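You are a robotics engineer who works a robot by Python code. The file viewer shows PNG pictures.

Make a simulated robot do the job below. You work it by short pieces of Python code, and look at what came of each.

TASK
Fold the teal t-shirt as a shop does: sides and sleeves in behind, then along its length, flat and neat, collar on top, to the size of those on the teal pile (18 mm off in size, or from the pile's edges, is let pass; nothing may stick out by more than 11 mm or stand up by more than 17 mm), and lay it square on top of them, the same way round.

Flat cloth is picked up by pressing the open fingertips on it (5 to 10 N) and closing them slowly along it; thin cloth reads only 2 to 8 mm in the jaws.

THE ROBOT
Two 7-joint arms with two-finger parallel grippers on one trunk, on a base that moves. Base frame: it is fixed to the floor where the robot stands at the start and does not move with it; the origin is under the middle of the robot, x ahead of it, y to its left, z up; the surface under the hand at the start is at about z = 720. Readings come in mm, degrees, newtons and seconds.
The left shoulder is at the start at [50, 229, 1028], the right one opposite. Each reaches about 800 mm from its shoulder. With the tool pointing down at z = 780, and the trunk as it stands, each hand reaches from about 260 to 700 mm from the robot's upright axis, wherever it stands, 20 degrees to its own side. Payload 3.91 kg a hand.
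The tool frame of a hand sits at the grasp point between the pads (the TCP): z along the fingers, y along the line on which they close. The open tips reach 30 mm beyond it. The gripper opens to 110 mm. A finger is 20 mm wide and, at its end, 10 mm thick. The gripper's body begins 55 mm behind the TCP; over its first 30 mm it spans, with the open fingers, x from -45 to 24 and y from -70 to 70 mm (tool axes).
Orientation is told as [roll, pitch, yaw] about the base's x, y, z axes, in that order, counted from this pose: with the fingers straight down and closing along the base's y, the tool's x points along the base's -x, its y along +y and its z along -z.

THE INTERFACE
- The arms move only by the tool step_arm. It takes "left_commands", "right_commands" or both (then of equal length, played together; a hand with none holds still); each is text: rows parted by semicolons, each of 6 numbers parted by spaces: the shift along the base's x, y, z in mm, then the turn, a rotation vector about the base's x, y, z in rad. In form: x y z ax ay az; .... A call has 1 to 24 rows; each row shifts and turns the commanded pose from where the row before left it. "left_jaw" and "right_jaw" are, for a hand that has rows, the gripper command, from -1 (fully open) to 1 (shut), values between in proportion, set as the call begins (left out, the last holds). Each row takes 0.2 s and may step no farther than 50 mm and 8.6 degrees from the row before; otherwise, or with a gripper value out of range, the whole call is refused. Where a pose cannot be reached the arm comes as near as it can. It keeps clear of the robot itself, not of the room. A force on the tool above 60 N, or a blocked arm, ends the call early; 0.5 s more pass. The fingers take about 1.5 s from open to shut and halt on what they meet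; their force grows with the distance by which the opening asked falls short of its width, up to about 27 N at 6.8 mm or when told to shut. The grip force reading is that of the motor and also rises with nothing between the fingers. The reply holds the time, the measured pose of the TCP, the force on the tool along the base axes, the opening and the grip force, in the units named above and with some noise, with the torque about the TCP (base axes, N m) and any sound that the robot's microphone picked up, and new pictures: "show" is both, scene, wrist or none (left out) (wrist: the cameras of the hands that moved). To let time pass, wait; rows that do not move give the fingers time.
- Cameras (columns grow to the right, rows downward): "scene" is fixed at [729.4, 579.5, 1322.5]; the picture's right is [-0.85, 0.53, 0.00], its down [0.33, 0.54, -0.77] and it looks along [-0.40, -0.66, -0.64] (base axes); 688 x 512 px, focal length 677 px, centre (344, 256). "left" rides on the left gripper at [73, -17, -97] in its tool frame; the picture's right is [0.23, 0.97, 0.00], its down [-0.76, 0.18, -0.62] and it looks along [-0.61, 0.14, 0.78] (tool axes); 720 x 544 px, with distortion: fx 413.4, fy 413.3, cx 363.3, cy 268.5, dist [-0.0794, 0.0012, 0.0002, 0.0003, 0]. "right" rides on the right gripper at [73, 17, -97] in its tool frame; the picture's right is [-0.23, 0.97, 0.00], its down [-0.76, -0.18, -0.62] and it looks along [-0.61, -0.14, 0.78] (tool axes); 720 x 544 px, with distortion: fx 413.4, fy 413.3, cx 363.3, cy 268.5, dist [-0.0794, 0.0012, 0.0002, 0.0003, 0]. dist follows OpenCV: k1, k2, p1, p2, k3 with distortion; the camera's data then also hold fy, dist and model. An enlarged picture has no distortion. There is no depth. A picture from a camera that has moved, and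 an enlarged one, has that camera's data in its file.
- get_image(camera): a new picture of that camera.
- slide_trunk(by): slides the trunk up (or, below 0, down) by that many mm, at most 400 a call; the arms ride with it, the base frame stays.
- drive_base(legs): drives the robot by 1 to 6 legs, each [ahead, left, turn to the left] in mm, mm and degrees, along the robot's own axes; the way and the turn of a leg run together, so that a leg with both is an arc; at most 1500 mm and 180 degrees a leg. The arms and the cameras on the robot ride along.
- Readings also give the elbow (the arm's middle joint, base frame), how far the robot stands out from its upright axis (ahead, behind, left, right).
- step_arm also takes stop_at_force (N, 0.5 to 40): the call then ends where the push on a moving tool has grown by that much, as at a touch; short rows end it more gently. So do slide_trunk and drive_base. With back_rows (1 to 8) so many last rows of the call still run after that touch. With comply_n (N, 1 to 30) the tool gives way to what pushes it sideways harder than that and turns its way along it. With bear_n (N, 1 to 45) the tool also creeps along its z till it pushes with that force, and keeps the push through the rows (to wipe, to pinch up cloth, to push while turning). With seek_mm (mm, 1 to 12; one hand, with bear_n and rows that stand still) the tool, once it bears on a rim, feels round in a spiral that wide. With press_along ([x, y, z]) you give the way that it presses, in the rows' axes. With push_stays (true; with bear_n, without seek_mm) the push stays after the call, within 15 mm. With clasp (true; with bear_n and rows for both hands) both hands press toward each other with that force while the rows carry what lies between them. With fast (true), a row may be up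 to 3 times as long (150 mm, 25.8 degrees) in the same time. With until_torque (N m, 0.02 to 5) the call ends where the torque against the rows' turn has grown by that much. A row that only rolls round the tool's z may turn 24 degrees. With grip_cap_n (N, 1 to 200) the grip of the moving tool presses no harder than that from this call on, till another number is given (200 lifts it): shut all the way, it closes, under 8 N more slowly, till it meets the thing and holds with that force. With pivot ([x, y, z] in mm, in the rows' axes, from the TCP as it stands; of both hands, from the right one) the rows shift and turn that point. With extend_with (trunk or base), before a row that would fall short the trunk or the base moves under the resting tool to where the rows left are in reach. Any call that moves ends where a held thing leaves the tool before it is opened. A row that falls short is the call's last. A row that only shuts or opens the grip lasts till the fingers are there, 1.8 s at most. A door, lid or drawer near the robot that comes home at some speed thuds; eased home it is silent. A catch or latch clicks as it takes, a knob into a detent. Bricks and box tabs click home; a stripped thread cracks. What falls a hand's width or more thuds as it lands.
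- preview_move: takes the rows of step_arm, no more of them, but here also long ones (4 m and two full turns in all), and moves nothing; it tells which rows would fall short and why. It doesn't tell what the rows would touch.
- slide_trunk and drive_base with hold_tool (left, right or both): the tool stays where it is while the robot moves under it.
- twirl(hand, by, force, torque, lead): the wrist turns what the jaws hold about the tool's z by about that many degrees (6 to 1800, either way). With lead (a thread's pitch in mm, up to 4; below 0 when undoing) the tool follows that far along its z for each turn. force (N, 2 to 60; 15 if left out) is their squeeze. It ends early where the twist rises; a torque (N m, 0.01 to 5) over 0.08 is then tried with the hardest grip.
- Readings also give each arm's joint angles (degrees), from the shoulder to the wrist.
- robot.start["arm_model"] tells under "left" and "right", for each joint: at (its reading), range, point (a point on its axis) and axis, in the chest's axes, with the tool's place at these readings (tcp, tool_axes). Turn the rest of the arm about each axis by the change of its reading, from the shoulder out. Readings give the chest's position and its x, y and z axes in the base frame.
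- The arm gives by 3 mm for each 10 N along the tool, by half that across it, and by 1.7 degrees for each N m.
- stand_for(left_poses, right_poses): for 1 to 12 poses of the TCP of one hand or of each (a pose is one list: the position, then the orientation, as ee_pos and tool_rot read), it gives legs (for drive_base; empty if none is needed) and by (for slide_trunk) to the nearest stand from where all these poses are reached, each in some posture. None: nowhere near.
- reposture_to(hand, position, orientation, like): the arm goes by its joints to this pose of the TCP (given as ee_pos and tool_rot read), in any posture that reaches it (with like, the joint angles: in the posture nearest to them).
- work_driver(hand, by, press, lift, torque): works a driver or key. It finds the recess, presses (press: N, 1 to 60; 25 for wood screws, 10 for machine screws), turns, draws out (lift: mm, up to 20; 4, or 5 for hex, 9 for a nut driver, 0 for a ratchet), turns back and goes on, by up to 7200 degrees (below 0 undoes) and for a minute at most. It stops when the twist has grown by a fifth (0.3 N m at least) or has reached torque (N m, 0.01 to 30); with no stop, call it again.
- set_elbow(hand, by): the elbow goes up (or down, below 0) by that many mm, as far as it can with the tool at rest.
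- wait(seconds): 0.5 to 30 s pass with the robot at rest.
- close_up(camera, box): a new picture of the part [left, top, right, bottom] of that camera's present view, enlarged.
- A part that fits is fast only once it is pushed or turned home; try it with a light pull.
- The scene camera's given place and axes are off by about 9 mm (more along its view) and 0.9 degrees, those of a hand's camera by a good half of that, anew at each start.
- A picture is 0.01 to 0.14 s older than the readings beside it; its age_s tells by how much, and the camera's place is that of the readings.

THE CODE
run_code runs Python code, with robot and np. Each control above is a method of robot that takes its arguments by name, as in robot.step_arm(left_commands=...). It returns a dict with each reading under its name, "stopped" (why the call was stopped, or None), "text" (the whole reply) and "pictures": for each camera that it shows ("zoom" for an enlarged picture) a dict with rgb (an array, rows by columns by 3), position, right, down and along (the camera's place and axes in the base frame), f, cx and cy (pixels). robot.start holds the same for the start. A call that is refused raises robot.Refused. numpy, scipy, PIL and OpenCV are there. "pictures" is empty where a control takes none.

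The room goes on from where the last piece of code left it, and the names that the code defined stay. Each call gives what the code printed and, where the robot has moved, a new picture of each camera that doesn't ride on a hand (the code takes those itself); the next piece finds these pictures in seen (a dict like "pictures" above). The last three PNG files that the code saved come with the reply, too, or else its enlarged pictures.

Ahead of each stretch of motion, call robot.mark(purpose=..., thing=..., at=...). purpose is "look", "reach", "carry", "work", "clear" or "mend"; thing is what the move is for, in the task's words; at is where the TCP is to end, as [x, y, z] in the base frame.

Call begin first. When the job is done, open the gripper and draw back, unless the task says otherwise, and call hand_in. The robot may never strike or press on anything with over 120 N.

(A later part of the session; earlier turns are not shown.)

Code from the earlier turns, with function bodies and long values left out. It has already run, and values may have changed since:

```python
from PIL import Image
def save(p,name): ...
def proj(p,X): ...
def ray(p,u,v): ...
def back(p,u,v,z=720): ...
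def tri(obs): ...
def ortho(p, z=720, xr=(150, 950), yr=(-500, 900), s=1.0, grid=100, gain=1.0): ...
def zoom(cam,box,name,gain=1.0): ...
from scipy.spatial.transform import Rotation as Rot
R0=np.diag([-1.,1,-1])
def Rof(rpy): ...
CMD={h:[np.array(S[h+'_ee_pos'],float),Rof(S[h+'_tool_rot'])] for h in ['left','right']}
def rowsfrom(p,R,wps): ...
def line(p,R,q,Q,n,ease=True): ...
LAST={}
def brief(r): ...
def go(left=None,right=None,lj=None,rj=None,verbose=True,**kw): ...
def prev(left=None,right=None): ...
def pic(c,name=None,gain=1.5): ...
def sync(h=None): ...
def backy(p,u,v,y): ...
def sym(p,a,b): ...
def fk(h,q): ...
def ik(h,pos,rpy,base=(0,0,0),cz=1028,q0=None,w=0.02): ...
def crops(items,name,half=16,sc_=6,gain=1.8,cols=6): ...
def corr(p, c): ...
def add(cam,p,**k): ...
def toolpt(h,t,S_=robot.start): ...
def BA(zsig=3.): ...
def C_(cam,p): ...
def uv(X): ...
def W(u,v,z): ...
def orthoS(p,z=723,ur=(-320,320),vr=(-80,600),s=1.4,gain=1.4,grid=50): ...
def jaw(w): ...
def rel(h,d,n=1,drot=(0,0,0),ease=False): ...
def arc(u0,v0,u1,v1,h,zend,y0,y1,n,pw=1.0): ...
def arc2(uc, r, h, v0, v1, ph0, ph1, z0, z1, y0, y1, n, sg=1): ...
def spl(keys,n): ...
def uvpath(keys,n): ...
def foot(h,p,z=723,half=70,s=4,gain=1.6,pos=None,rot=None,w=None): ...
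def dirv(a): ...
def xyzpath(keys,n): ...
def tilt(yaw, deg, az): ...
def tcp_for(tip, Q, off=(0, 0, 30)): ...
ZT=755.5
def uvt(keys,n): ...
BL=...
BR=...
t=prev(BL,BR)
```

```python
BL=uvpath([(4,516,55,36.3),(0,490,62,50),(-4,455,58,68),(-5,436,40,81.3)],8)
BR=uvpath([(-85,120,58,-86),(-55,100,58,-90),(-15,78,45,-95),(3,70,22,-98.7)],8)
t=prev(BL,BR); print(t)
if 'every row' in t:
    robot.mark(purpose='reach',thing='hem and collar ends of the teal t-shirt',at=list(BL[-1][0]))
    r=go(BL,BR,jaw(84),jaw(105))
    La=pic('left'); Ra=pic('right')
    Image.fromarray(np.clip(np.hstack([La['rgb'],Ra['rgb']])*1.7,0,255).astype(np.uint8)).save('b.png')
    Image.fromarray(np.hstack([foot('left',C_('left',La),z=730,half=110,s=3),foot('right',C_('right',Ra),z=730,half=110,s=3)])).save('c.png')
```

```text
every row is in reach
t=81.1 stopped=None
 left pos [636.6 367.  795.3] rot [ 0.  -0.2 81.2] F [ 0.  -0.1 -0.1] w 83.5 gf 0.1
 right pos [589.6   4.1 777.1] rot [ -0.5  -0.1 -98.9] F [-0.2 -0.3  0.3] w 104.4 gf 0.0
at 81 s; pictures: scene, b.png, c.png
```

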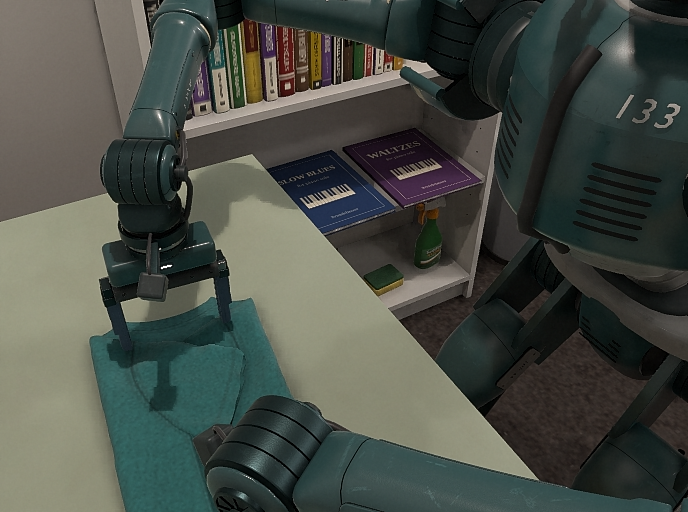

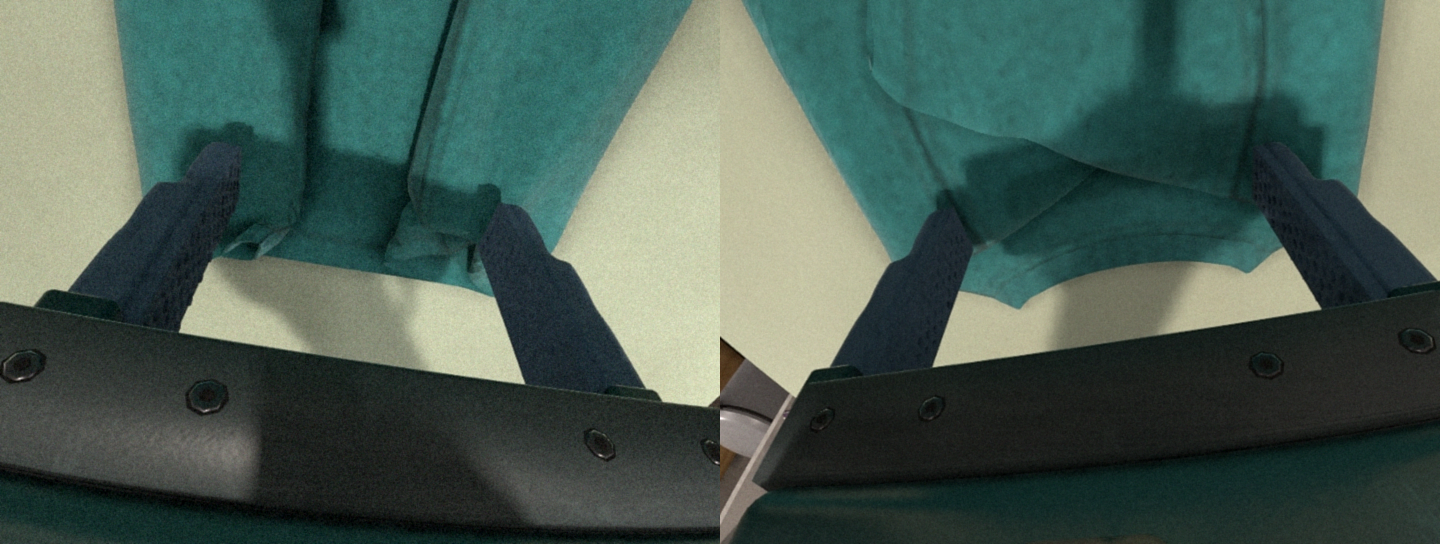

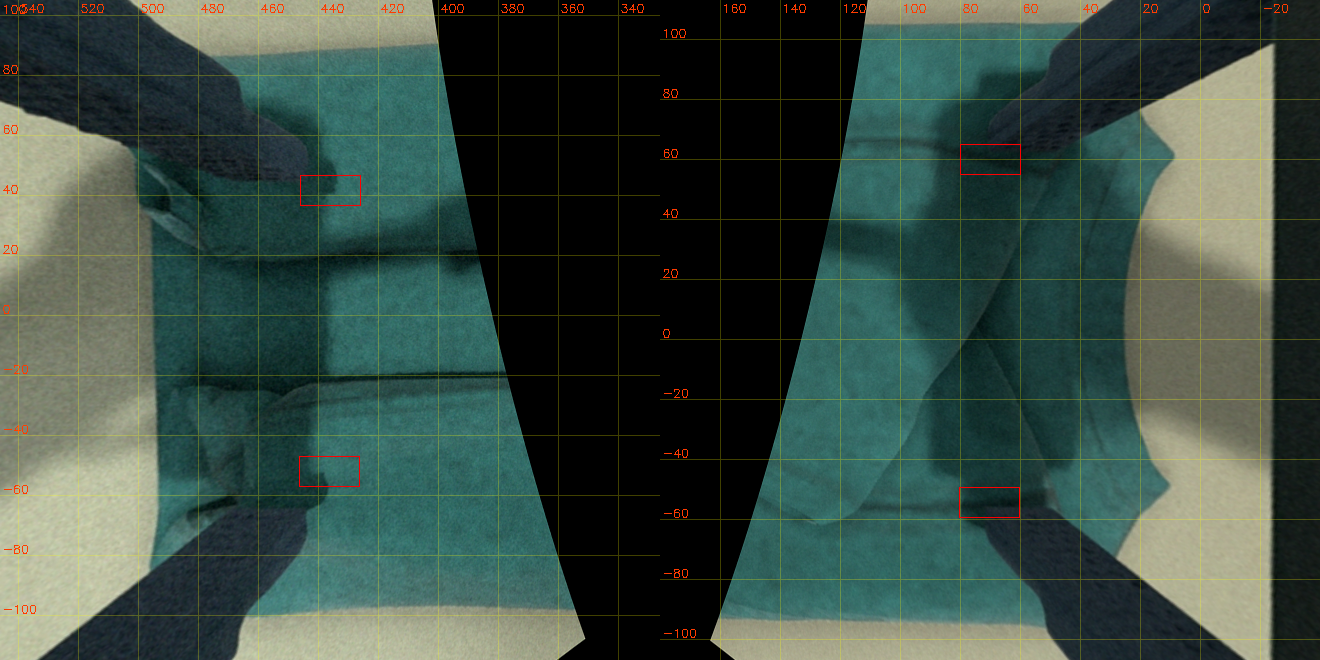

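```python
zl=zoom('left',[190,150,530,320],'a.png',2.6)
BL=uvpath([(-5,436,40,81.3),(-5,438,20,81.3),(-5,442,8,81.3)],4); BR=uvpath([(3,70,22,-98.7),(3,70,12,-98.7),(3,70,6,-98.7)],4)
robot.mark(purpose='work',thing='smooth the hem corners',at=list(W(-5,512,ZT+6)))
r=go(BL,BR,verbose=False)
r=go(None,rel('right',[0,0,-1],1)*4,bear_n=6); sync('right')
BL=uvpath([(-5,442,8,81.3),(-5,455,6,81.3),(-5,475,6,81.3),(-5,495,6,81.3),(-5,511,7,81.3),(-5,513,22,81.3),(-5,495,30,81.3),(-5,470,26,81.3)],12)
r=go(BL,None)
La=pic('left'); zl=zoom('left',[150,60,570,320],'b.png',2.4)
Image.fromarray(foot('left',C_('left',La),z=730,half=110,s=3)).save('c.png')
```

```text
t=83.3 stopped=None
 left pos [637.3 373.  763.9] rot [ 0.  -0.2 81. ] F [ 0.  -0.2  0. ] w 83.5 gf 0.1
 right pos [589.7   3.9 758.3] rot [ -0.2  -0.1 -98.8] F [-1.7 -0.5  6.3] w 104.4 gf 0.1
t=86.2 stopped=None
 left pos [641.1 400.  781.7] rot [-0.1 -0.2 81. ] F [-0.1  0.   0. ] w 83.5 gf 0.0
 right pos [589.7   3.9 758.4] rot [ -0.2  -0.1 -98.8] F [-1.3 -0.6  5.3] w 104.4 gf 0.1
at 86 s; pictures: scene, a.png, b.png, c.png
```

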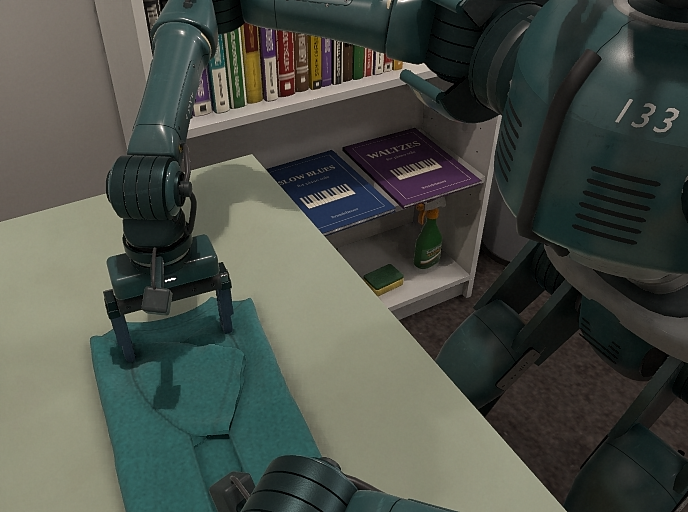

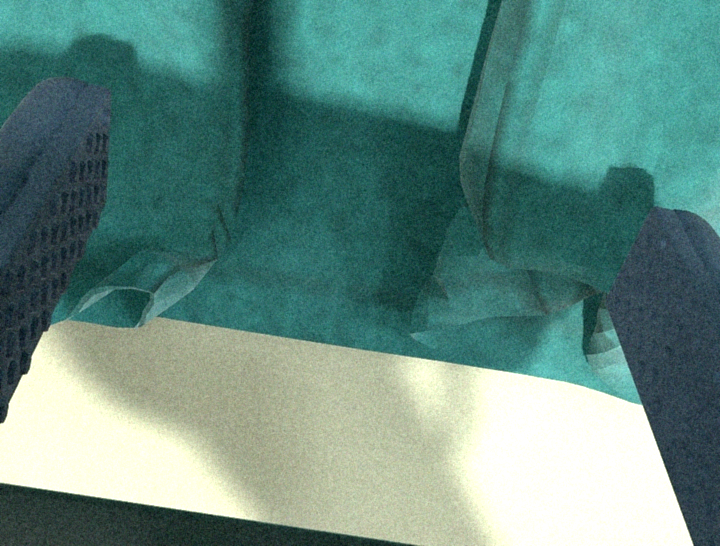

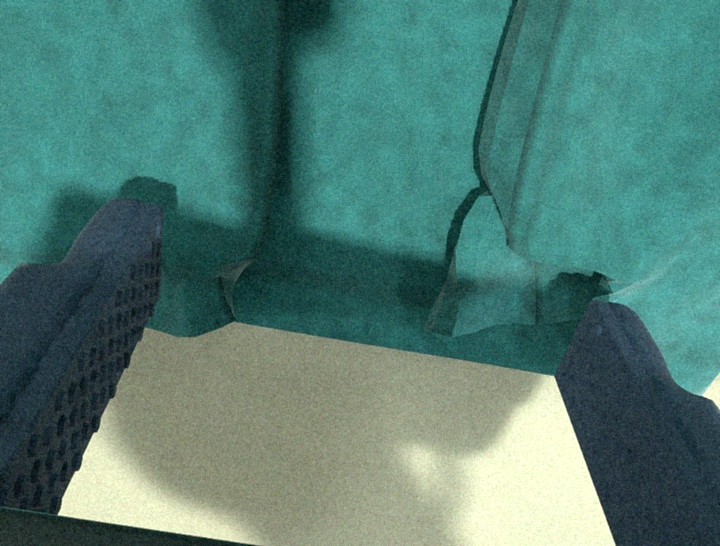

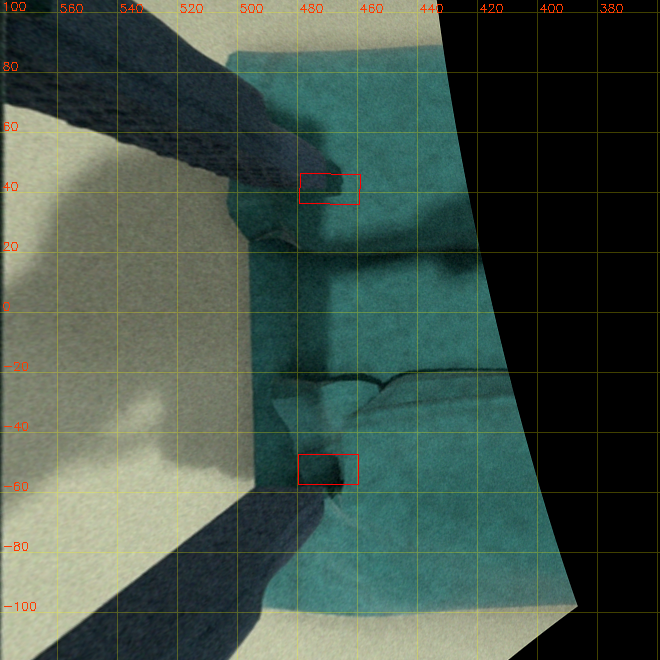

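```python
BL=uvpath([(-5,470,26,81),(-5,445,20,81),(-5,436,6,81)],4)
robot.mark(purpose='reach',thing='hem end of the teal t-shirt',at=list(BL[-1][0]))
r=go(BL,None,verbose=False)
r=go(rel('left',[0,0,-1],1)*4,None,bear_n=6); sync()
pl,Rl=CMD['left']; pr,Rr=CMD['right']
d=pl-pr; L0=np.linalg.norm(d[:2]); th0=np.degrees(np.arctan2(d[1],d[0])); print(L0,th0)
TH=-2.9
def edge_x(y): return 321.5+(y+348)*0.0505
cF=np.array([edge_x(255)+18,255,pr[2]]); hF=cF+(L0+2)*dirv(TH); hF[2]=pl[2]
def swing(n):
    wl=[];wr=[]
    for i in range(1,n+1):
        t=i/n; s=0.5*t+0.5*(3*t*t-2*t**3); th=th0+(TH-th0)*s; dR=Rot.from_euler('z',th-th0,degrees=True)
        h=pl+(hF-pl)*s; c=h-(L0+2*min(1,3*t))*dirv(th); c[2]=pr[2]
        wl.append((h,dR*Rl)); wr.append((c,dR*Rr))
    return wl,wr
SL,SR=swing(24); print(hF,cF); print(prev(SL,SR))
```

```text
t=88.4 stopped=None
 left pos [636.3 366.8 757.3] rot [-0.1 -0.1 81. ] F [-0.6  0.4  5.8] w 83.5 gf 0.1
 right pos [589.7   3.9 758.4] rot [ -0.2  -0.1 -98.8] F [-1.1 -0.3  5.7] w 104.4 gf 0.1
365.8797206733383 82.68269058462684
[737.36009815 236.38788334 757.3       ] [369.9515 255.     758.4   ]
right hand would fall short: row 13, 14 (row 13: joint 4 at its end (1 is at the shoulder); short by 18.0 mm and 4.0 degrees; another posture of the arm reaches the last pose; with extend_with the robot looks for a place from which the rows are in reach)
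at 88 s; pictures: scene
```

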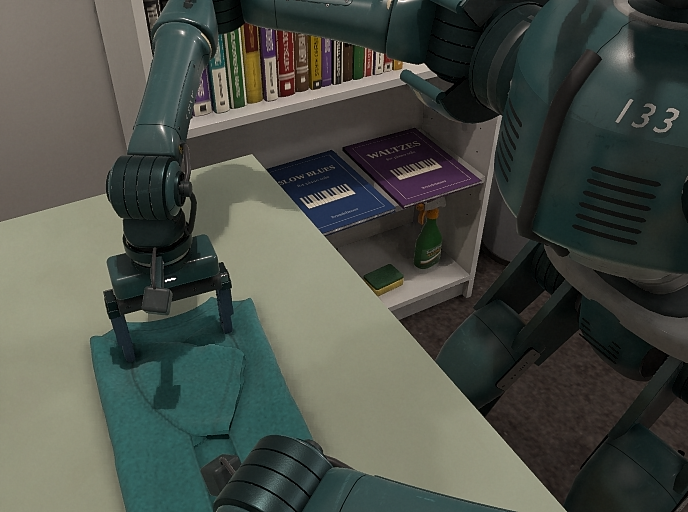

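```python
yF=275
K=spl([(pr[0],pr[1],th0),(552,58,62),(500,126,42),(442,198,22),(400,248,7),(edge_x(yF)+18,yF,TH)],400)
K=np.vstack([[pr[0],pr[1],th0],K])
SL=[];SR=[]
for i in range(1,25):
    t=i/24; s=0.5*t+0.5*(3*t*t-2*t**3); x,y,th=K[int(round(s*400))]; dR=Rot.from_euler('z',th-th0,degrees=True)
    c=np.array([x,y,pr[2]]); h=c+(L0+2*min(1,3*t))*dirv(th); h[2]=pl[2]
    SL.append((h,dR*Rl)); SR.append((c,dR*Rr))
print(prev(SL,SR))
```

```text
every row is in reach
at 88 s; pictures: scene
```

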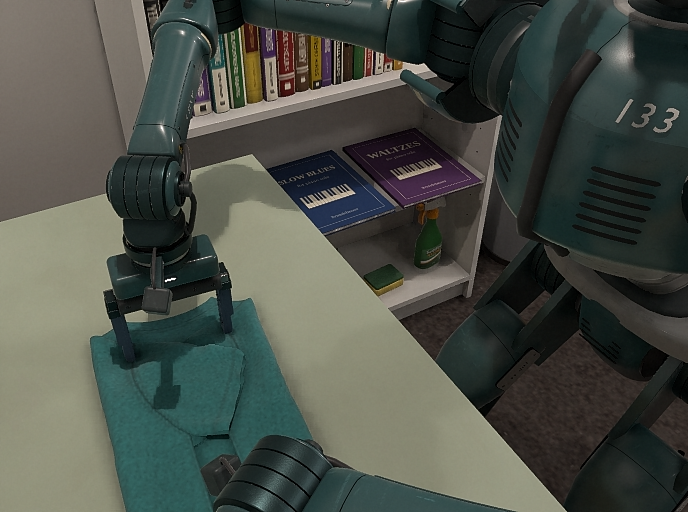

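```python
def QH(h,pitch,head=TH,splay=0):
    # pitch: lean of the fingers from straight down toward the heading; cameras on the outer sides
    yaw=-90 if h=='left' else 90
    sp=-splay if h=='left' else splay
    return Rot.from_euler('z',head,degrees=True)*Rot.from_euler('y',-pitch,degrees=True)*Rot.from_euler('x',sp,degrees=True)*Rof([0,0,yaw])
print(np.round(QH('left',80).as_matrix()@R0,2))
for cz in [1028,950]:
  for bx in [-80,-20]:
    for h,sg in [('left',1),('right',-1)]:
        q=np.array([100,35,-115,100,-80,70,100.])
        print(h,cz,bx)
        for pit,x,z in [(0,400,850),(40,340,800),(60,320,760),(80,318,730),(70,380,850),(50,500,960),(35,560,980)]:
            q,e,el=ik(h,[x,275+sg*80,z],QH(h,pit),(bx,275,0),cz,q0=q); print('  ',pit,q,e,el)
```

```text
[[ 0.05  0.17  0.98]
 [ 1.   -0.01 -0.05]
 [-0.    0.98 -0.17]]
left 1028 -80
   0 [ 109.   22. -114.   91.  -72.   74.  150.] 0.0 [ 250.  604. 1116.]
   40 [  60.   33.  -79.  129. -153.   97.  172.] 0.0 [207. 658. 898.]
   60 [  59.   36.  -86.  131. -164.   92.  172.] 57.5 [195. 671. 894.]
   80 [  65.   37.  -93.  129. -164.   86.  172.] 129.1 [204. 674. 916.]
   70 [  71.   36.  -85.  130. -164.   90.  172.] 45.9 [218. 671. 944.]
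   50 [  83.   28.  -71.  102. -139.   86.  155.] 0.0 [ 251.  632. 1000.]
   35 [  89.   17.  -67.   73. -125.   88.  137.] 0.0 [ 272.  577. 1029.]
right 1028 -80
   0 [ 109.   22. -114.   91.  -72.   74.  156.] 0.0 [ 250.  -54. 1118.]
   40 [  55.   29.  -74.  128. -157.  104.  172.] 0.0 [202. -90. 872.]
   60 [  56.   33.  -83.  130. -164.   98.  172.] 62.9 [ 196. -108.  881.]
   80 [  63.   34.  -91.  127. -164.   93.  172.] 132.9 [ 210. -110.  906.]
   70 [  69.   33.  -82.  128. -164.   98.  172.] 50.7 [ 225. -105.  935.]
   50 [  81.   25.  -69.  101. -144.   92.  157.] 0.0 [257. -66. 988.]
   35 [  87.   14.  -64.   72. -130.   92.  141.] 0.0 [ 275.  -14. 1021.]
left 1028 -20
   0 [ 112.   26. -114.  106.  -74.   72.  160.] 0.0 [ 298.  624. 1128.]
   40 [  51.   31.  -76.  139. -161.  108.  172.] 0.0 [246. 647. 857.]
   60 [  55.   36.  -85.  140. -164.  100.  172.] 71.9 [246. 668. 877.]
   80 [  61.   36.  -92.  138. -164.   95.  172.] 142.6 [259. 672. 903.]
   70 [  67.   35.  -82.  140. -164.  101.  172.] 55.2 [275. 667. 929.]
   50 [  78.   29.  -67.  116. -141.   96.  159.] 0.0 [305. 640. 979.]
   35 [  84.   21.  -62.   91. -127.   97.  144.] 0.0 [ 324.  601. 1007.]
right 1028 -20
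   0 [ 113.   26. -115.  106.  -74.   71.  166.] 0.0 [ 298.  -73. 1131.]
   40 [  47.   27.  -72.  138. -164.  115.  172.] 2.6 [241. -79. 837.]
   60 [  52.   33.  -81.  139. -164.  106.  172.] 77.7 [ 246. -105.  864.]
   80 [  60.   33.  -90.  136. -164.  102.  172.] 146.7 [ 264. -107.  892.]
   70 [  66.   32.  -80.  138. -164.  108.  172.] 60.4 [ 282. -100.  919.]
   50 [  76.   26.  -65.  114. -145.  103.  161.] 0.0 [311. -73. 969.]
   35 [  82.   19.  -59.   90. -132.  102.  148.] 0.0 [328. -36. 997.]
left 950 -80
   0 [ 117.   22. -111.   89.  -65.   82.  147.] 0.0 [ 236.  604. 1076.]
   40 [ 152.    2. -147.  121.  -72.   28.  172.] 55.9 [ 131.  503. 1215.]
   60 [ 170.  -23. -147.  128.  -50.   12.  172.] 123.9 [  35.  373. 1224.]
   80 [ 170.  -23. -147.  128.  -52.   12.  172.] 196.4 [  35.  373. 1224.]
   70 [ 155.   11. -147.  119.  -89.   28.  172.] 119.5 [ 114.  550. 1222.]
   50 [ 150.    7. -146.   98.  -84.   33.  171.] 0.0 [ 141.  532. 1208.]
   35 [ 132.    9. -131.   65.  -62.   57.  133.] 0.0 [ 207.  536. 1148.]
right 950 -80
   0 [ 117.   22. -111.   89.  -64.   81.  153.] 0.0 [ 235.  -53. 1078.]
   40 [  65.   27.  -67.  130. -145.  113.  172.] 0.0 [231. -78. 835.]
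   60 [  61.   31.  -78.  137. -164.  108.  172.] 36.4 [213. -95. 818.]
   80 [  68.   33.  -86.  136. -164.  103.  172.] 105.8 [ 220. -108.  849.]
   70 [  75.   31.  -78.  132. -164.  105.  172.] 21.9 [238. -95. 881.]
   50 [  87.   21.  -62.   97. -139.   99.  152.] 0.0 [265. -50. 945.]
   35 [  94.   10.  -58.   64. -129.   98.  135.] 0.0 [276.   8. 984.]
left 950 -20
   0 [ 121.   26. -111.  104.  -64.   78.  156.] 0.0 [ 279.  625. 1091.]
   40 [ 170.  -22. -147.  132.  -47.   10.  172.] 48.5 [  96.  377. 1226.]
   60 [ 170.  -23. -147.  133.  -48.    6.  172.] 123.9 [  95.  373. 1224.]
   80 [ 170.  -23. -147.  132.  -49.    6.  172.] 198.5 [  95.  373. 1224.]
   70 [ 170.   -9. -147.  125.  -65.   22.  172.] 125.0 [  99.  446. 1247.]
   50 [ 159.    7. -147.  109.  -79.   31.  172.] 9.3 [ 155.  529. 1233.]
   35 [ 143.   11. -136.   83.  -61.   52.  142.] 0.0 [ 225.  552. 1187.]
right 950 -20
   0 [ 122.   26. -112.  104.  -64.   78.  162.] 0.0 [ 277.  -74. 1094.]
   40 [ 170.  -23. -147.  131.  -42.   12.  172.] 47.4 [  95.  177. 1224.]
   60 [ 170.  -23. -147.  133.  -44.    9.  172.] 124.3 [  95.  177. 1224.]
   80 [ 170.  -23. -147.  132.  -46.    9.  172.] 199.0 [  95.  177. 1224.]
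   70 [ 170.  -16. -147.  121.  -56.   25.  172.] 125.8 [  98.  141. 1238.]
   50 [ 160.    3. -147.  107.  -73.   35.  172.] 14.7 [ 154.   38. 1235.]
   35 [ 145.    8. -139.   82.  -59.   53.  147.] 0.0 [ 221.   16. 1193.]
at 88 s; pictures: none, as the robot has not moved
```

```python
robot.mark(purpose='work',thing='turn the teal t-shirt so its collar overhangs the table edge',at=list(SR[-1][0]))
r=go(SL[:11],SR[:11],bear_n=6)
s_=C_('scene',pic('scene'))
Image.fromarray(ortho(s_,z=729,xr=(320,820),yr=(-50,420),s=1.8,grid=50,gain=1.4)).save('a.png')
La=pic('left'); Ra=pic('right')
Image.fromarray(np.clip(np.hstack([La['rgb'],Ra['rgb']])*1.7,0,255).astype(np.uint8)).save('b.png')
```

```text
t=91.1 stopped=None
 left pos [780.  366.6 759.4] rot [-0.3 -0.1 35.6] F [-1.5  0.8  5.4] w 83.5 gf 0.0
 right pos [486.2 143.5 757.7] rot [   0.2    0.4 -144. ] F [ 1.2 -0.8  4.8] w 104.4 gf 0.2
at 91 s; pictures: scene, a.png, b.png
```

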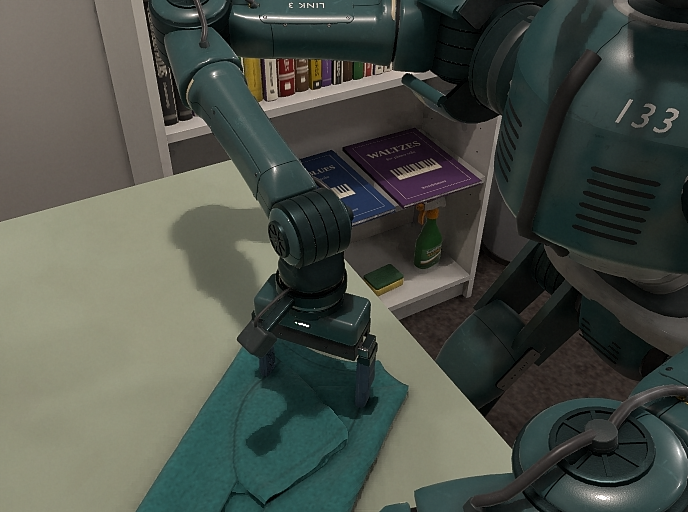

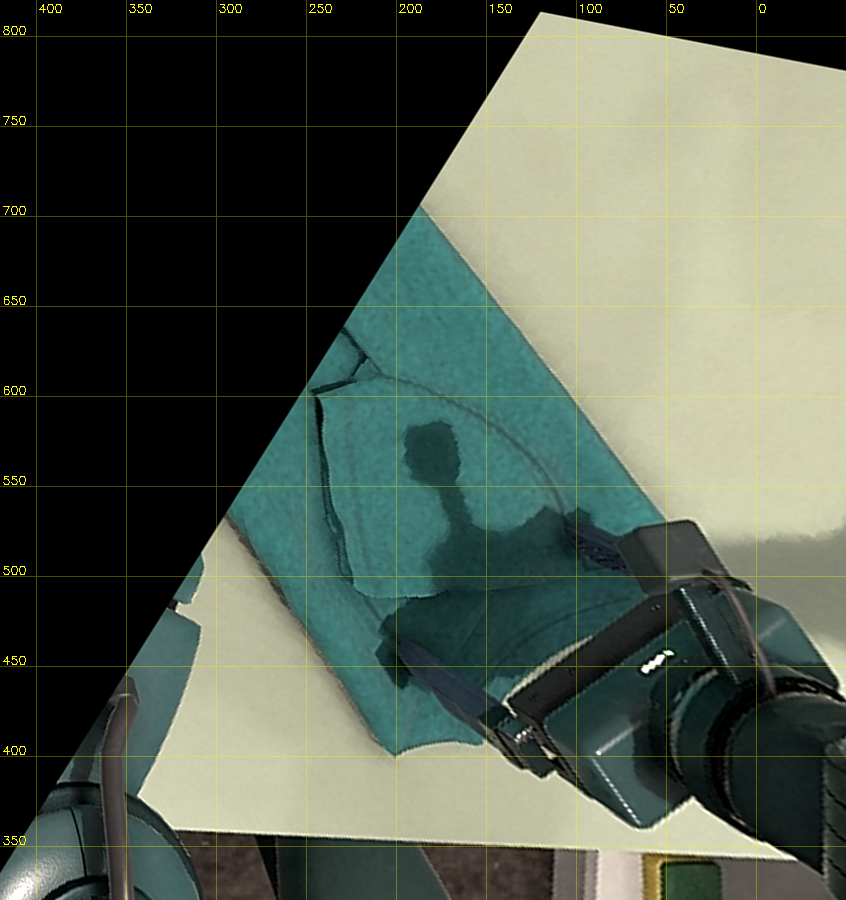

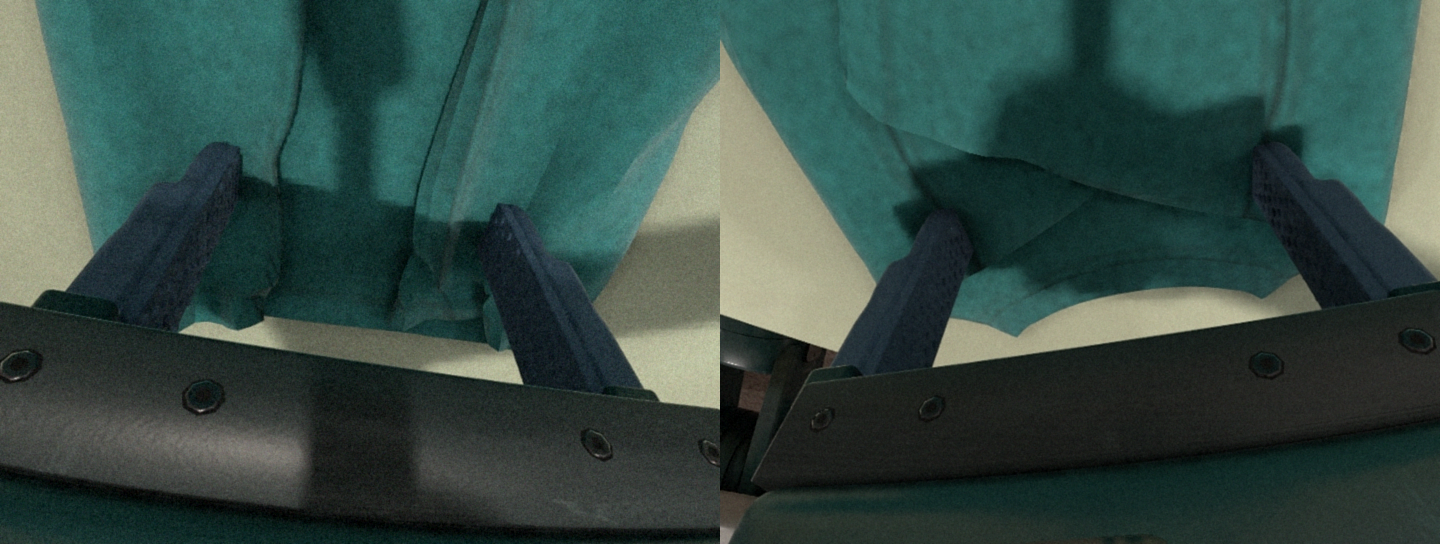

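```python
print(SL[10][0],SR[10][0])
Image.fromarray(ortho(C_('left',La),z=730,xr=(660,900),yr=(230,500),s=3,grid=20,gain=1.8)).save('c.png')
r=go(SL[11:],SR[11:],bear_n=6); sync()
s_=C_('scene',pic('scene'))
Image.fromarray(ortho(s_,z=729,xr=(270,720),yr=(100,450),s=2,grid=50,gain=1.4)).save('a.png')
La=pic('left'); Ra=pic('right')
Image.fromarray(np.clip(np.hstack([La['rgb'],Ra['rgb']])*1.7,0,255).astype(np.uint8)).save('b.png')
print(r['left_joint angles'],r['right_joint angles'])
```

```text
[779.57262009 365.42118181 757.3       ] [486.26271689 143.37436339 758.4       ]
t=94.4 stopped=None
 left pos [739.5 257.2 758.9] rot [-0.2 -0.4 -4.6] F [1.  1.5 5.2] w 83.5 gf 0.2
 right pos [371.2 275.2 757.1] rot [1.000e-01 0.000e+00 1.759e+02] F [ 1.4 -1.2  5.7] w 104.4 gf 0.3
[87.0, -0.9, -102.7, 42.0, -82.6, 78.9, -142.2] [86.4, 2.9, -103.2, 122.9, -100.3, 80.9, 125.4]
at 95 s; pictures: scene, c.png, a.png, b.png
```

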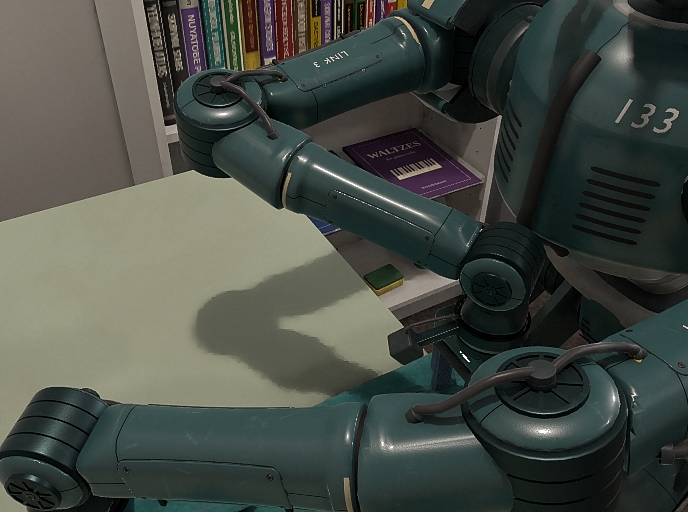

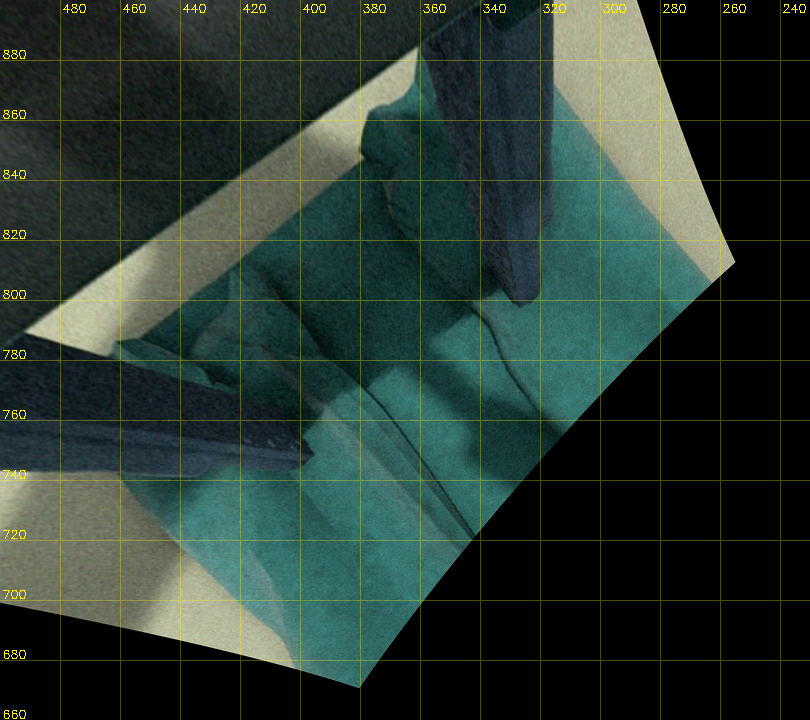

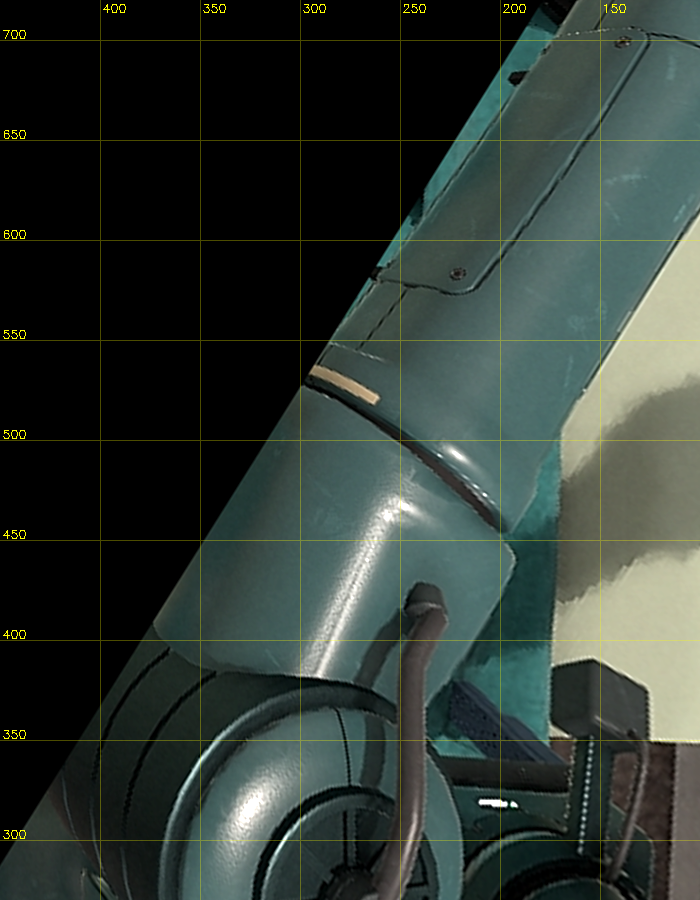

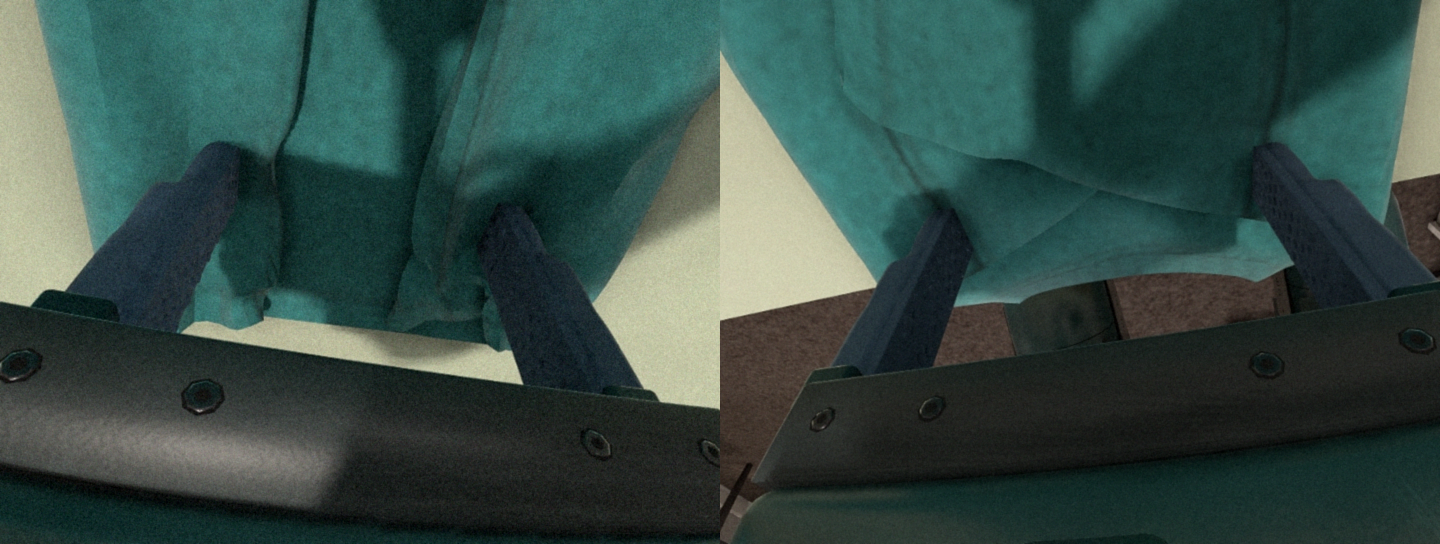

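```python
pl,Rl=CMD['left']; pr,Rr=CMD['right']
BL=xyzpath([[*pl,0,0,-4.6],[pl[0],pl[1],800,0,0,-4.6],[690,280,890,0,0,-2],[610,290,960,0,0,0]],9)
BR=xyzpath([[*pr,0,0,175.9],[pr[0]+2,pr[1],800,0,0,175.9],[430,215,860,0,0,176],[500,110,890,0,0,176]],9)
t=prev(BL,BR); print(t)
if 'every row' in t:
    robot.mark(purpose='clear',thing='teal t-shirt',at=list(BL[-1][0]))
    r=go(BL,BR)
    L3=pic('left'); R3=pic('right')
    robot.mark(purpose='reach',thing='shoulders of the teal t-shirt',at=[280,150,890])
    r=robot.drive_base(legs=[[-220,40,0]]); LAST.update(r); sync(); brief(r); print(r['robot x, y, heading'],r['left_joint angles'],r['right_joint angles'])
    L4=pic('left'); R4=pic('right')
    Image.fromarray(np.clip(np.vstack([np.hstack([L3['rgb'],R3['rgb']]),np.hstack([L4['rgb'],R4['rgb']])])*1.7,0,255).astype(np.uint8)).save('b.png')
    s_=C_('scene',pic('scene'))
    Image.fromarray(np.hstack([ortho(C_(c,p),z=729,xr=(280,860),yr=(140,400),s=1.6,grid=50,gain=1.7) for c,p in [('left',L3),('left',L4),('right',R3)]])).save('a.png')
```

```text
every row is in reach
t=96.9 stopped=None
 left pos [608.4 289.2 957.4] rot [ 0.2  0.  -0.2] F [-0.1  0.  -0.5] w 83.5 gf 0.1
 right pos [499.6 109.9 888.2] rot [ -0.4  -0.3 175.8] F [-0.3  0.1  0.1] w 104.4 gf 0.1
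t=98.8 stopped=None
 left pos [388.6 327.6 957. ] rot [ 0.2  0.1 -0.3] F [-0.2 -0.1  0. ] w 83.5 gf 0.1
 right pos [278.3 148.2 888. ] rot [-3.000e-01  1.000e-01  1.756e+02] F [-0.2 -0.3  0.7] w 104.4 gf 0.1
[-73.6, 278.5, -0.2] [109.8, 20.7, -94.0, 88.5, -71.5, 93.8, -112.6] [97.1, 42.3, -86.3, 124.2, -80.9, 93.7, 86.8]
at 99 s; pictures: scene, b.png, a.png
```

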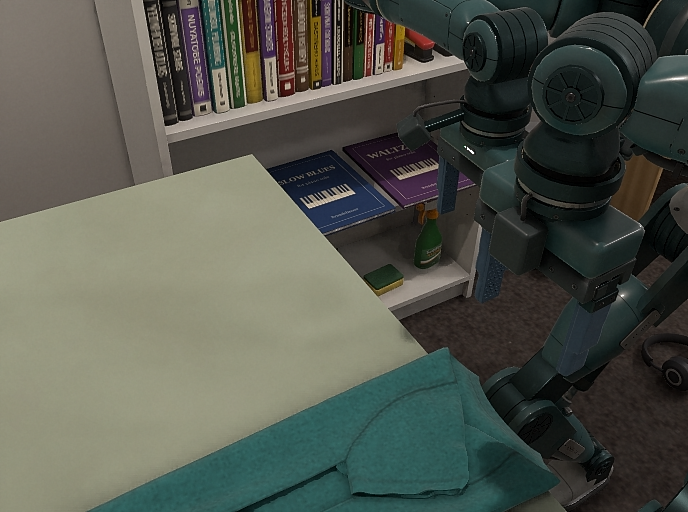

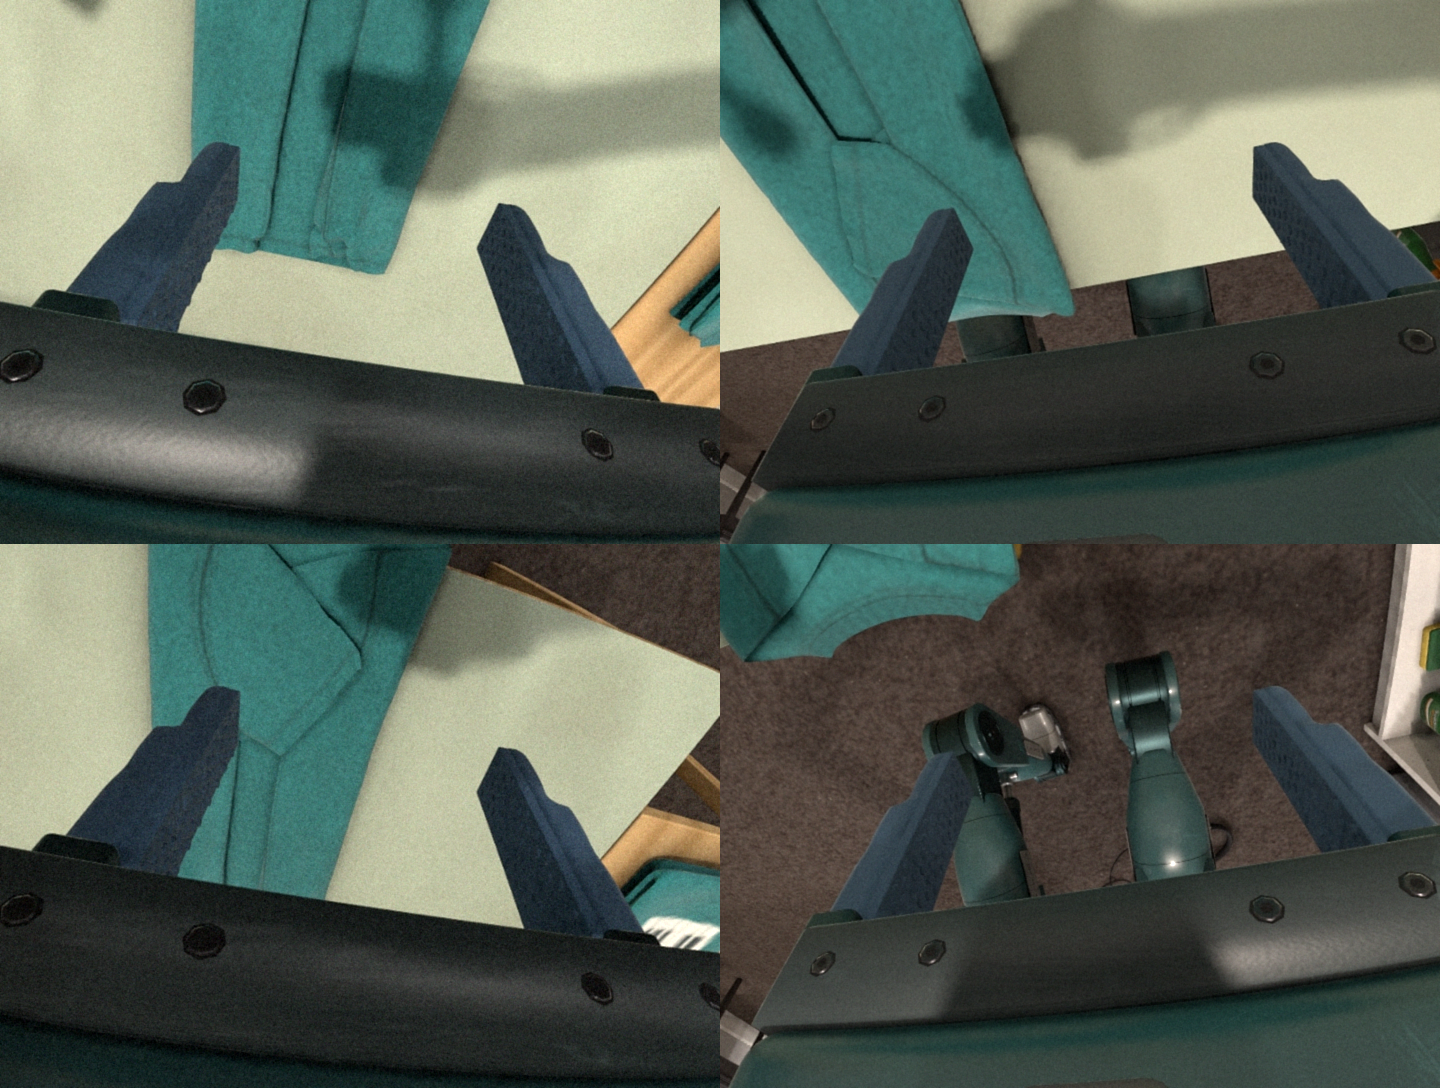

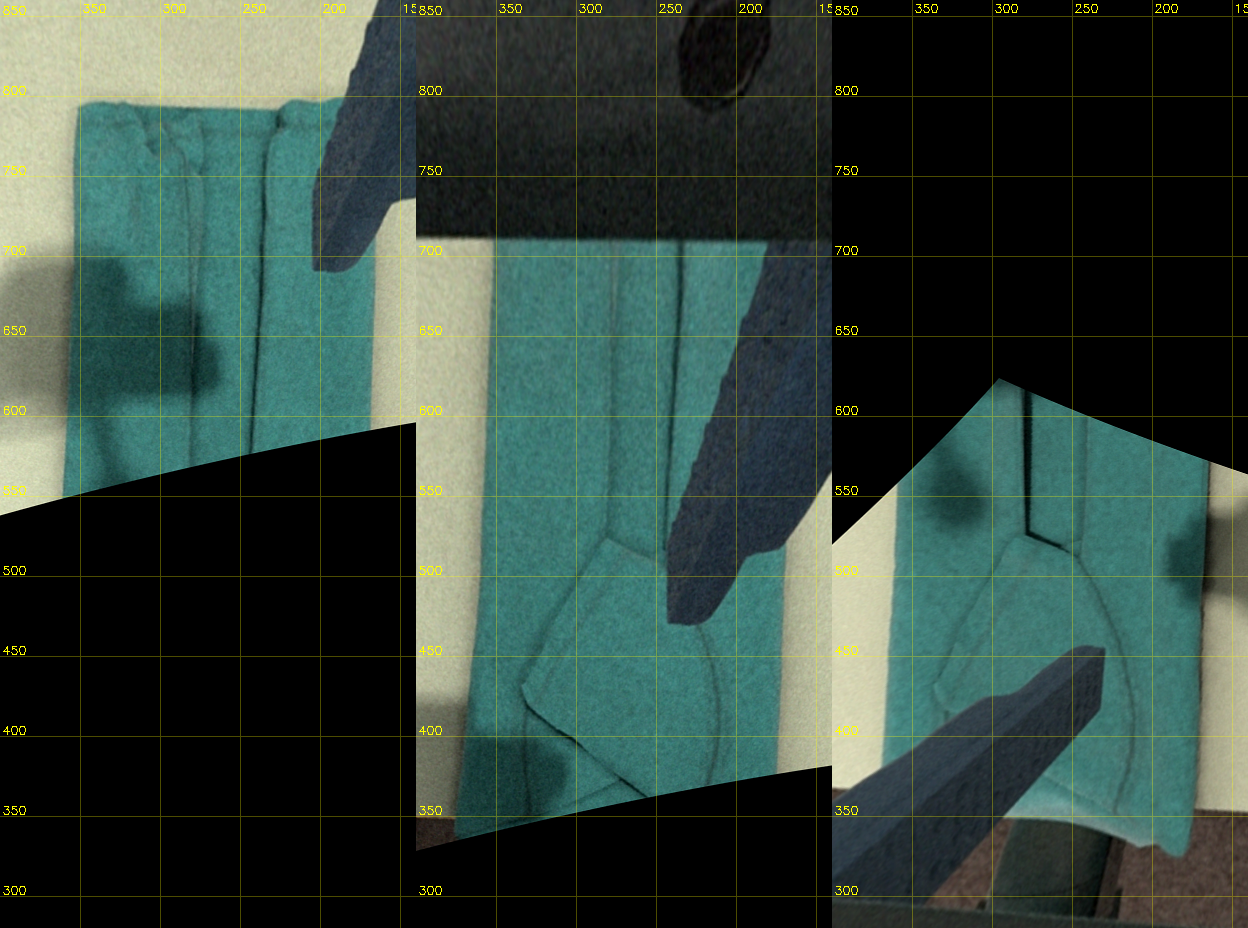

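```python
zs=zoom('scene',[400,330,600,512],'a.png',1.8); zr=zoom('right',[0,0,330,170],'b.png',2.0)
```

```text
at 99 s; pictures: a.png, b.png
```

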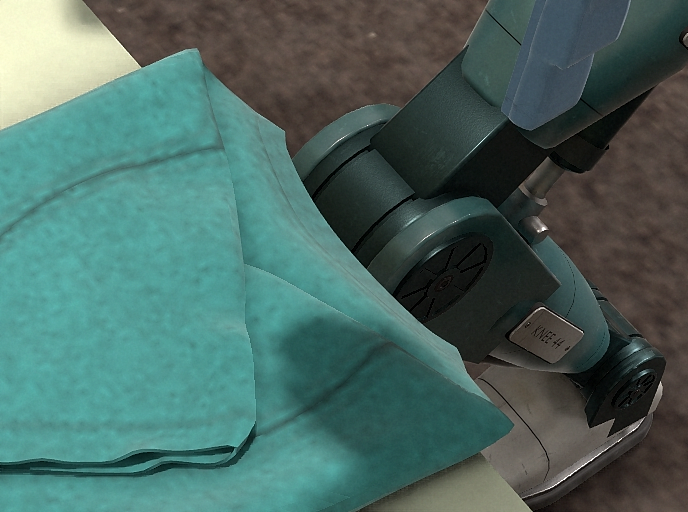

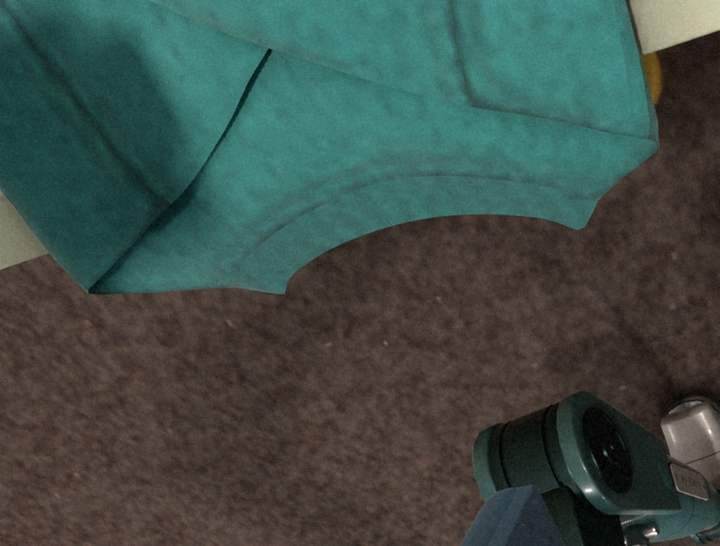

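```python
a=C_('scene',zs); b=C_('right',zr)
for nm,o in [('cornerR',[(a,196,49),(b,657,143)]),('neckR',[(a,285,131),(b,583,229)]),('neckL',[(a,457,348),(b,285,294)]),('cornerL',[(a,513,425),(b,89,293)]),('seamR',[(a,221,147),(b,474,106)]),('seamL',[(a,389,342),(b,170,208)]),('cross',[(a,245,264),(b,270,49)])]:
    X,e=tri(o); print(nm,np.round(X,1),round(X[0]-edge_x(X[1]),1),e)
for nm,p,u,v in [('edgeR s',a,142,68),('edgeL s',a,482,453),('edgeR r',b,643,55),('edgeL r',b,48,254)]:
    X=back(p,u,v,722); print(nm,np.round(X,1),round(X[0]-edge_x(X[1]),1))
```

```text
cornerR [325.2 178.6 726.8] -22.9 [array([-0.5,  0.1]), array([-0.1,  0.8])]
neckR [306.4 217.6 701.5] -43.7 [array([-1.6,  0.3]), array([-0.2,  2.2])]
neckL [318.8 331.3 697.8] -37.0 [array([-0.9,  0.3]), array([0., 1.])]
cornerL [341.5 374.7 723.7] -16.5 [array([-0.5,  0.2]), array([0.1, 0.6])]
seamR [349.3 224.6 725.7] -1.1 [array([-0.1,  0. ]), array([-0. ,  0.2])]
seamL [354.8 327.5 725.3] -0.8 [array([ 2. , -0.5]), array([-0.2, -2.6])]
cross [377.5 272.1 724. ] 24.7 [array([-1.8,  0.2]), array([0.1, 2.9])]
edgeR s [347.8 171.9 722. ] 0.0
edgeL s [357.4 376.2 722. ] -0.6
edgeR r [345.7 174.6 722. ] -2.2
edgeL r [355.2 378.6 722. ] -3.0
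at 99 s; pictures: none, as the robot has not moved
```

```python
base=(*LAST['chest position'][:2],LAST['robot x, y, heading'][2]); cz=LAST['chest position'][2]; print(base,cz)
YC=276.5; hd=dirv(TH); lat=dirv(TH+90)
E0=np.array([edge_x(YC),YC,0])
def E(s,l,z): return E0+hd*s+lat*l+[0,0,z]
QS={}
for h,sg in [('left',1),('right',-1)]:
    q=np.array([70,35,-85,120,10,-85,0.]); print(h)
    for pit,s,z in [(75,-95,800),(80,-78,738),(80,-33,730),(70,-40,850),(55,-40,960),(35,0,985),(15,110,880),(0,200,780)]:
        q,e,el=ik(h,E(s,sg*80,z),QH(h,pit),base,cz,q0=q); print('  ',pit,q,e,el)
        if h not in QS: QS[h]=q
    q0=np.array(LAST[h+'_joint angles'])
    for t in np.linspace(0,1,9):
        p,Rm,el=fk(h,q0+(QS[h]-q0)*t); p=p+[base[0],base[1],cz]
        print('     tip',np.round(p+30*Rm[:,2]),'cam',np.round(p+Rm@[80,0,-97]),'wrist',np.round(p-190*Rm[:,2]))
```

```text
(-71.9, 276.2, -0.2) 1022.4
left
   75 [  54.   31. -111.  141.  -34. -113.    4.] 0.0 [200. 646. 855.]
   80 [  51.   30. -117.  127.  -43. -106.   14.] 0.0 [188. 646. 841.]
   80 [  54.   31. -114.  121.  -38.  -99.   17.] 0.0 [197. 648. 853.]
   70 [  65.   33.  -98.  142.  -10. -107.    2.] 0.0 [225. 655. 906.]
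   55 [  82.   29.  -70.  143.   40. -115.   -1.] 0.0 [257. 640. 988.]
   35 [  84.   27.  -59.  123.   63. -114.  -13.] 0.0 [ 263.  628. 1003.]
   15 [  77.   21.  -65.   88.   63. -102.  -34.] 0.0 [270. 596. 965.]
   0 [ 79.  -3. -67.  28.  64. -91. -65.] 0.1 [284. 472. 973.]
     tip [388. 327. 927.] cam [ 309.  327. 1054.] wrist [ 389.  327. 1147.]
     tip [361. 240. 875.] cam [ 292.  273. 1004.] wrist [ 376.  323. 1078.]
     tip [325. 167. 861.] cam [275. 232. 987.] wrist [ 352.  323. 1015.]
     tip [302. 122. 875.] cam [271. 215. 988.] wrist [318. 325. 960.]
     tip [301. 112. 895.] cam [281. 229. 985.] wrist [276. 329. 914.]
     tip [317. 136. 900.] cam [293. 271. 961.] wrist [229. 336. 880.]
     tip [333. 192. 879.] cam [285. 329. 915.] wrist [178. 346. 858.]
     tip [330. 271. 837.] cam [245. 392. 863.] wrist [128. 358. 848.]
     tip [292. 365. 791.] cam [173. 449. 825.] wrist [ 80. 372. 849.]
right
   75 [  41.   26. -100.  138.  -42. -115.   -6.] 0.0 [162. -72. 802.]
   80 [  39.   28. -105.  125.  -49. -107.    5.] 0.0 [149. -82. 798.]
   80 [  42.   29. -102.  120.  -43. -100.    8.] 0.0 [160. -88. 810.]
   70 [  51.   27.  -87.  140.  -19. -113.   -9.] 0.0 [199. -76. 843.]
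   55 [  94.   26.  -81.  141.   48. -115.   14.] 0.0 [ 263.  -72. 1046.]
   35 [  94.   28.  -69.  123.   69. -110.   -2.] 0.0 [ 258.  -84. 1049.]
   15 [ 84.  24. -74.  90.  70. -97. -25.] 0.0 [267. -62. 995.]
   0 [ 80.   4. -75.  38.  73. -90. -55.] 0.0 [284.  44. 973.]
     tip [278. 148. 858.] cam [358. 142. 985.] wrist [ 278.  147. 1078.]
     tip [232. 252. 836.] cam [332. 212. 941.] wrist [ 270.  160. 1032.]
     tip [194. 337. 859.] cam [306. 264. 928.] wrist [255. 171. 990.]
     tip [185. 390. 905.] cam [291. 287. 930.] wrist [234. 181. 952.]
     tip [211. 408. 946.] cam [289. 281. 927.] wrist [208. 190. 919.]
     tip [259. 391. 956.] cam [286. 251. 908.] wrist [177. 197. 893.]
     tip [303. 345. 925.] cam [266. 209. 874.] wrist [144. 203. 872.]
     tip [317. 278. 863.] cam [222. 164. 841.] wrist [109. 208. 858.]
     tip [286. 201. 794.] cam [159. 127. 826.] wrist [ 73. 212. 851.]
at 99 s; pictures: none, as the robot has not moved
```

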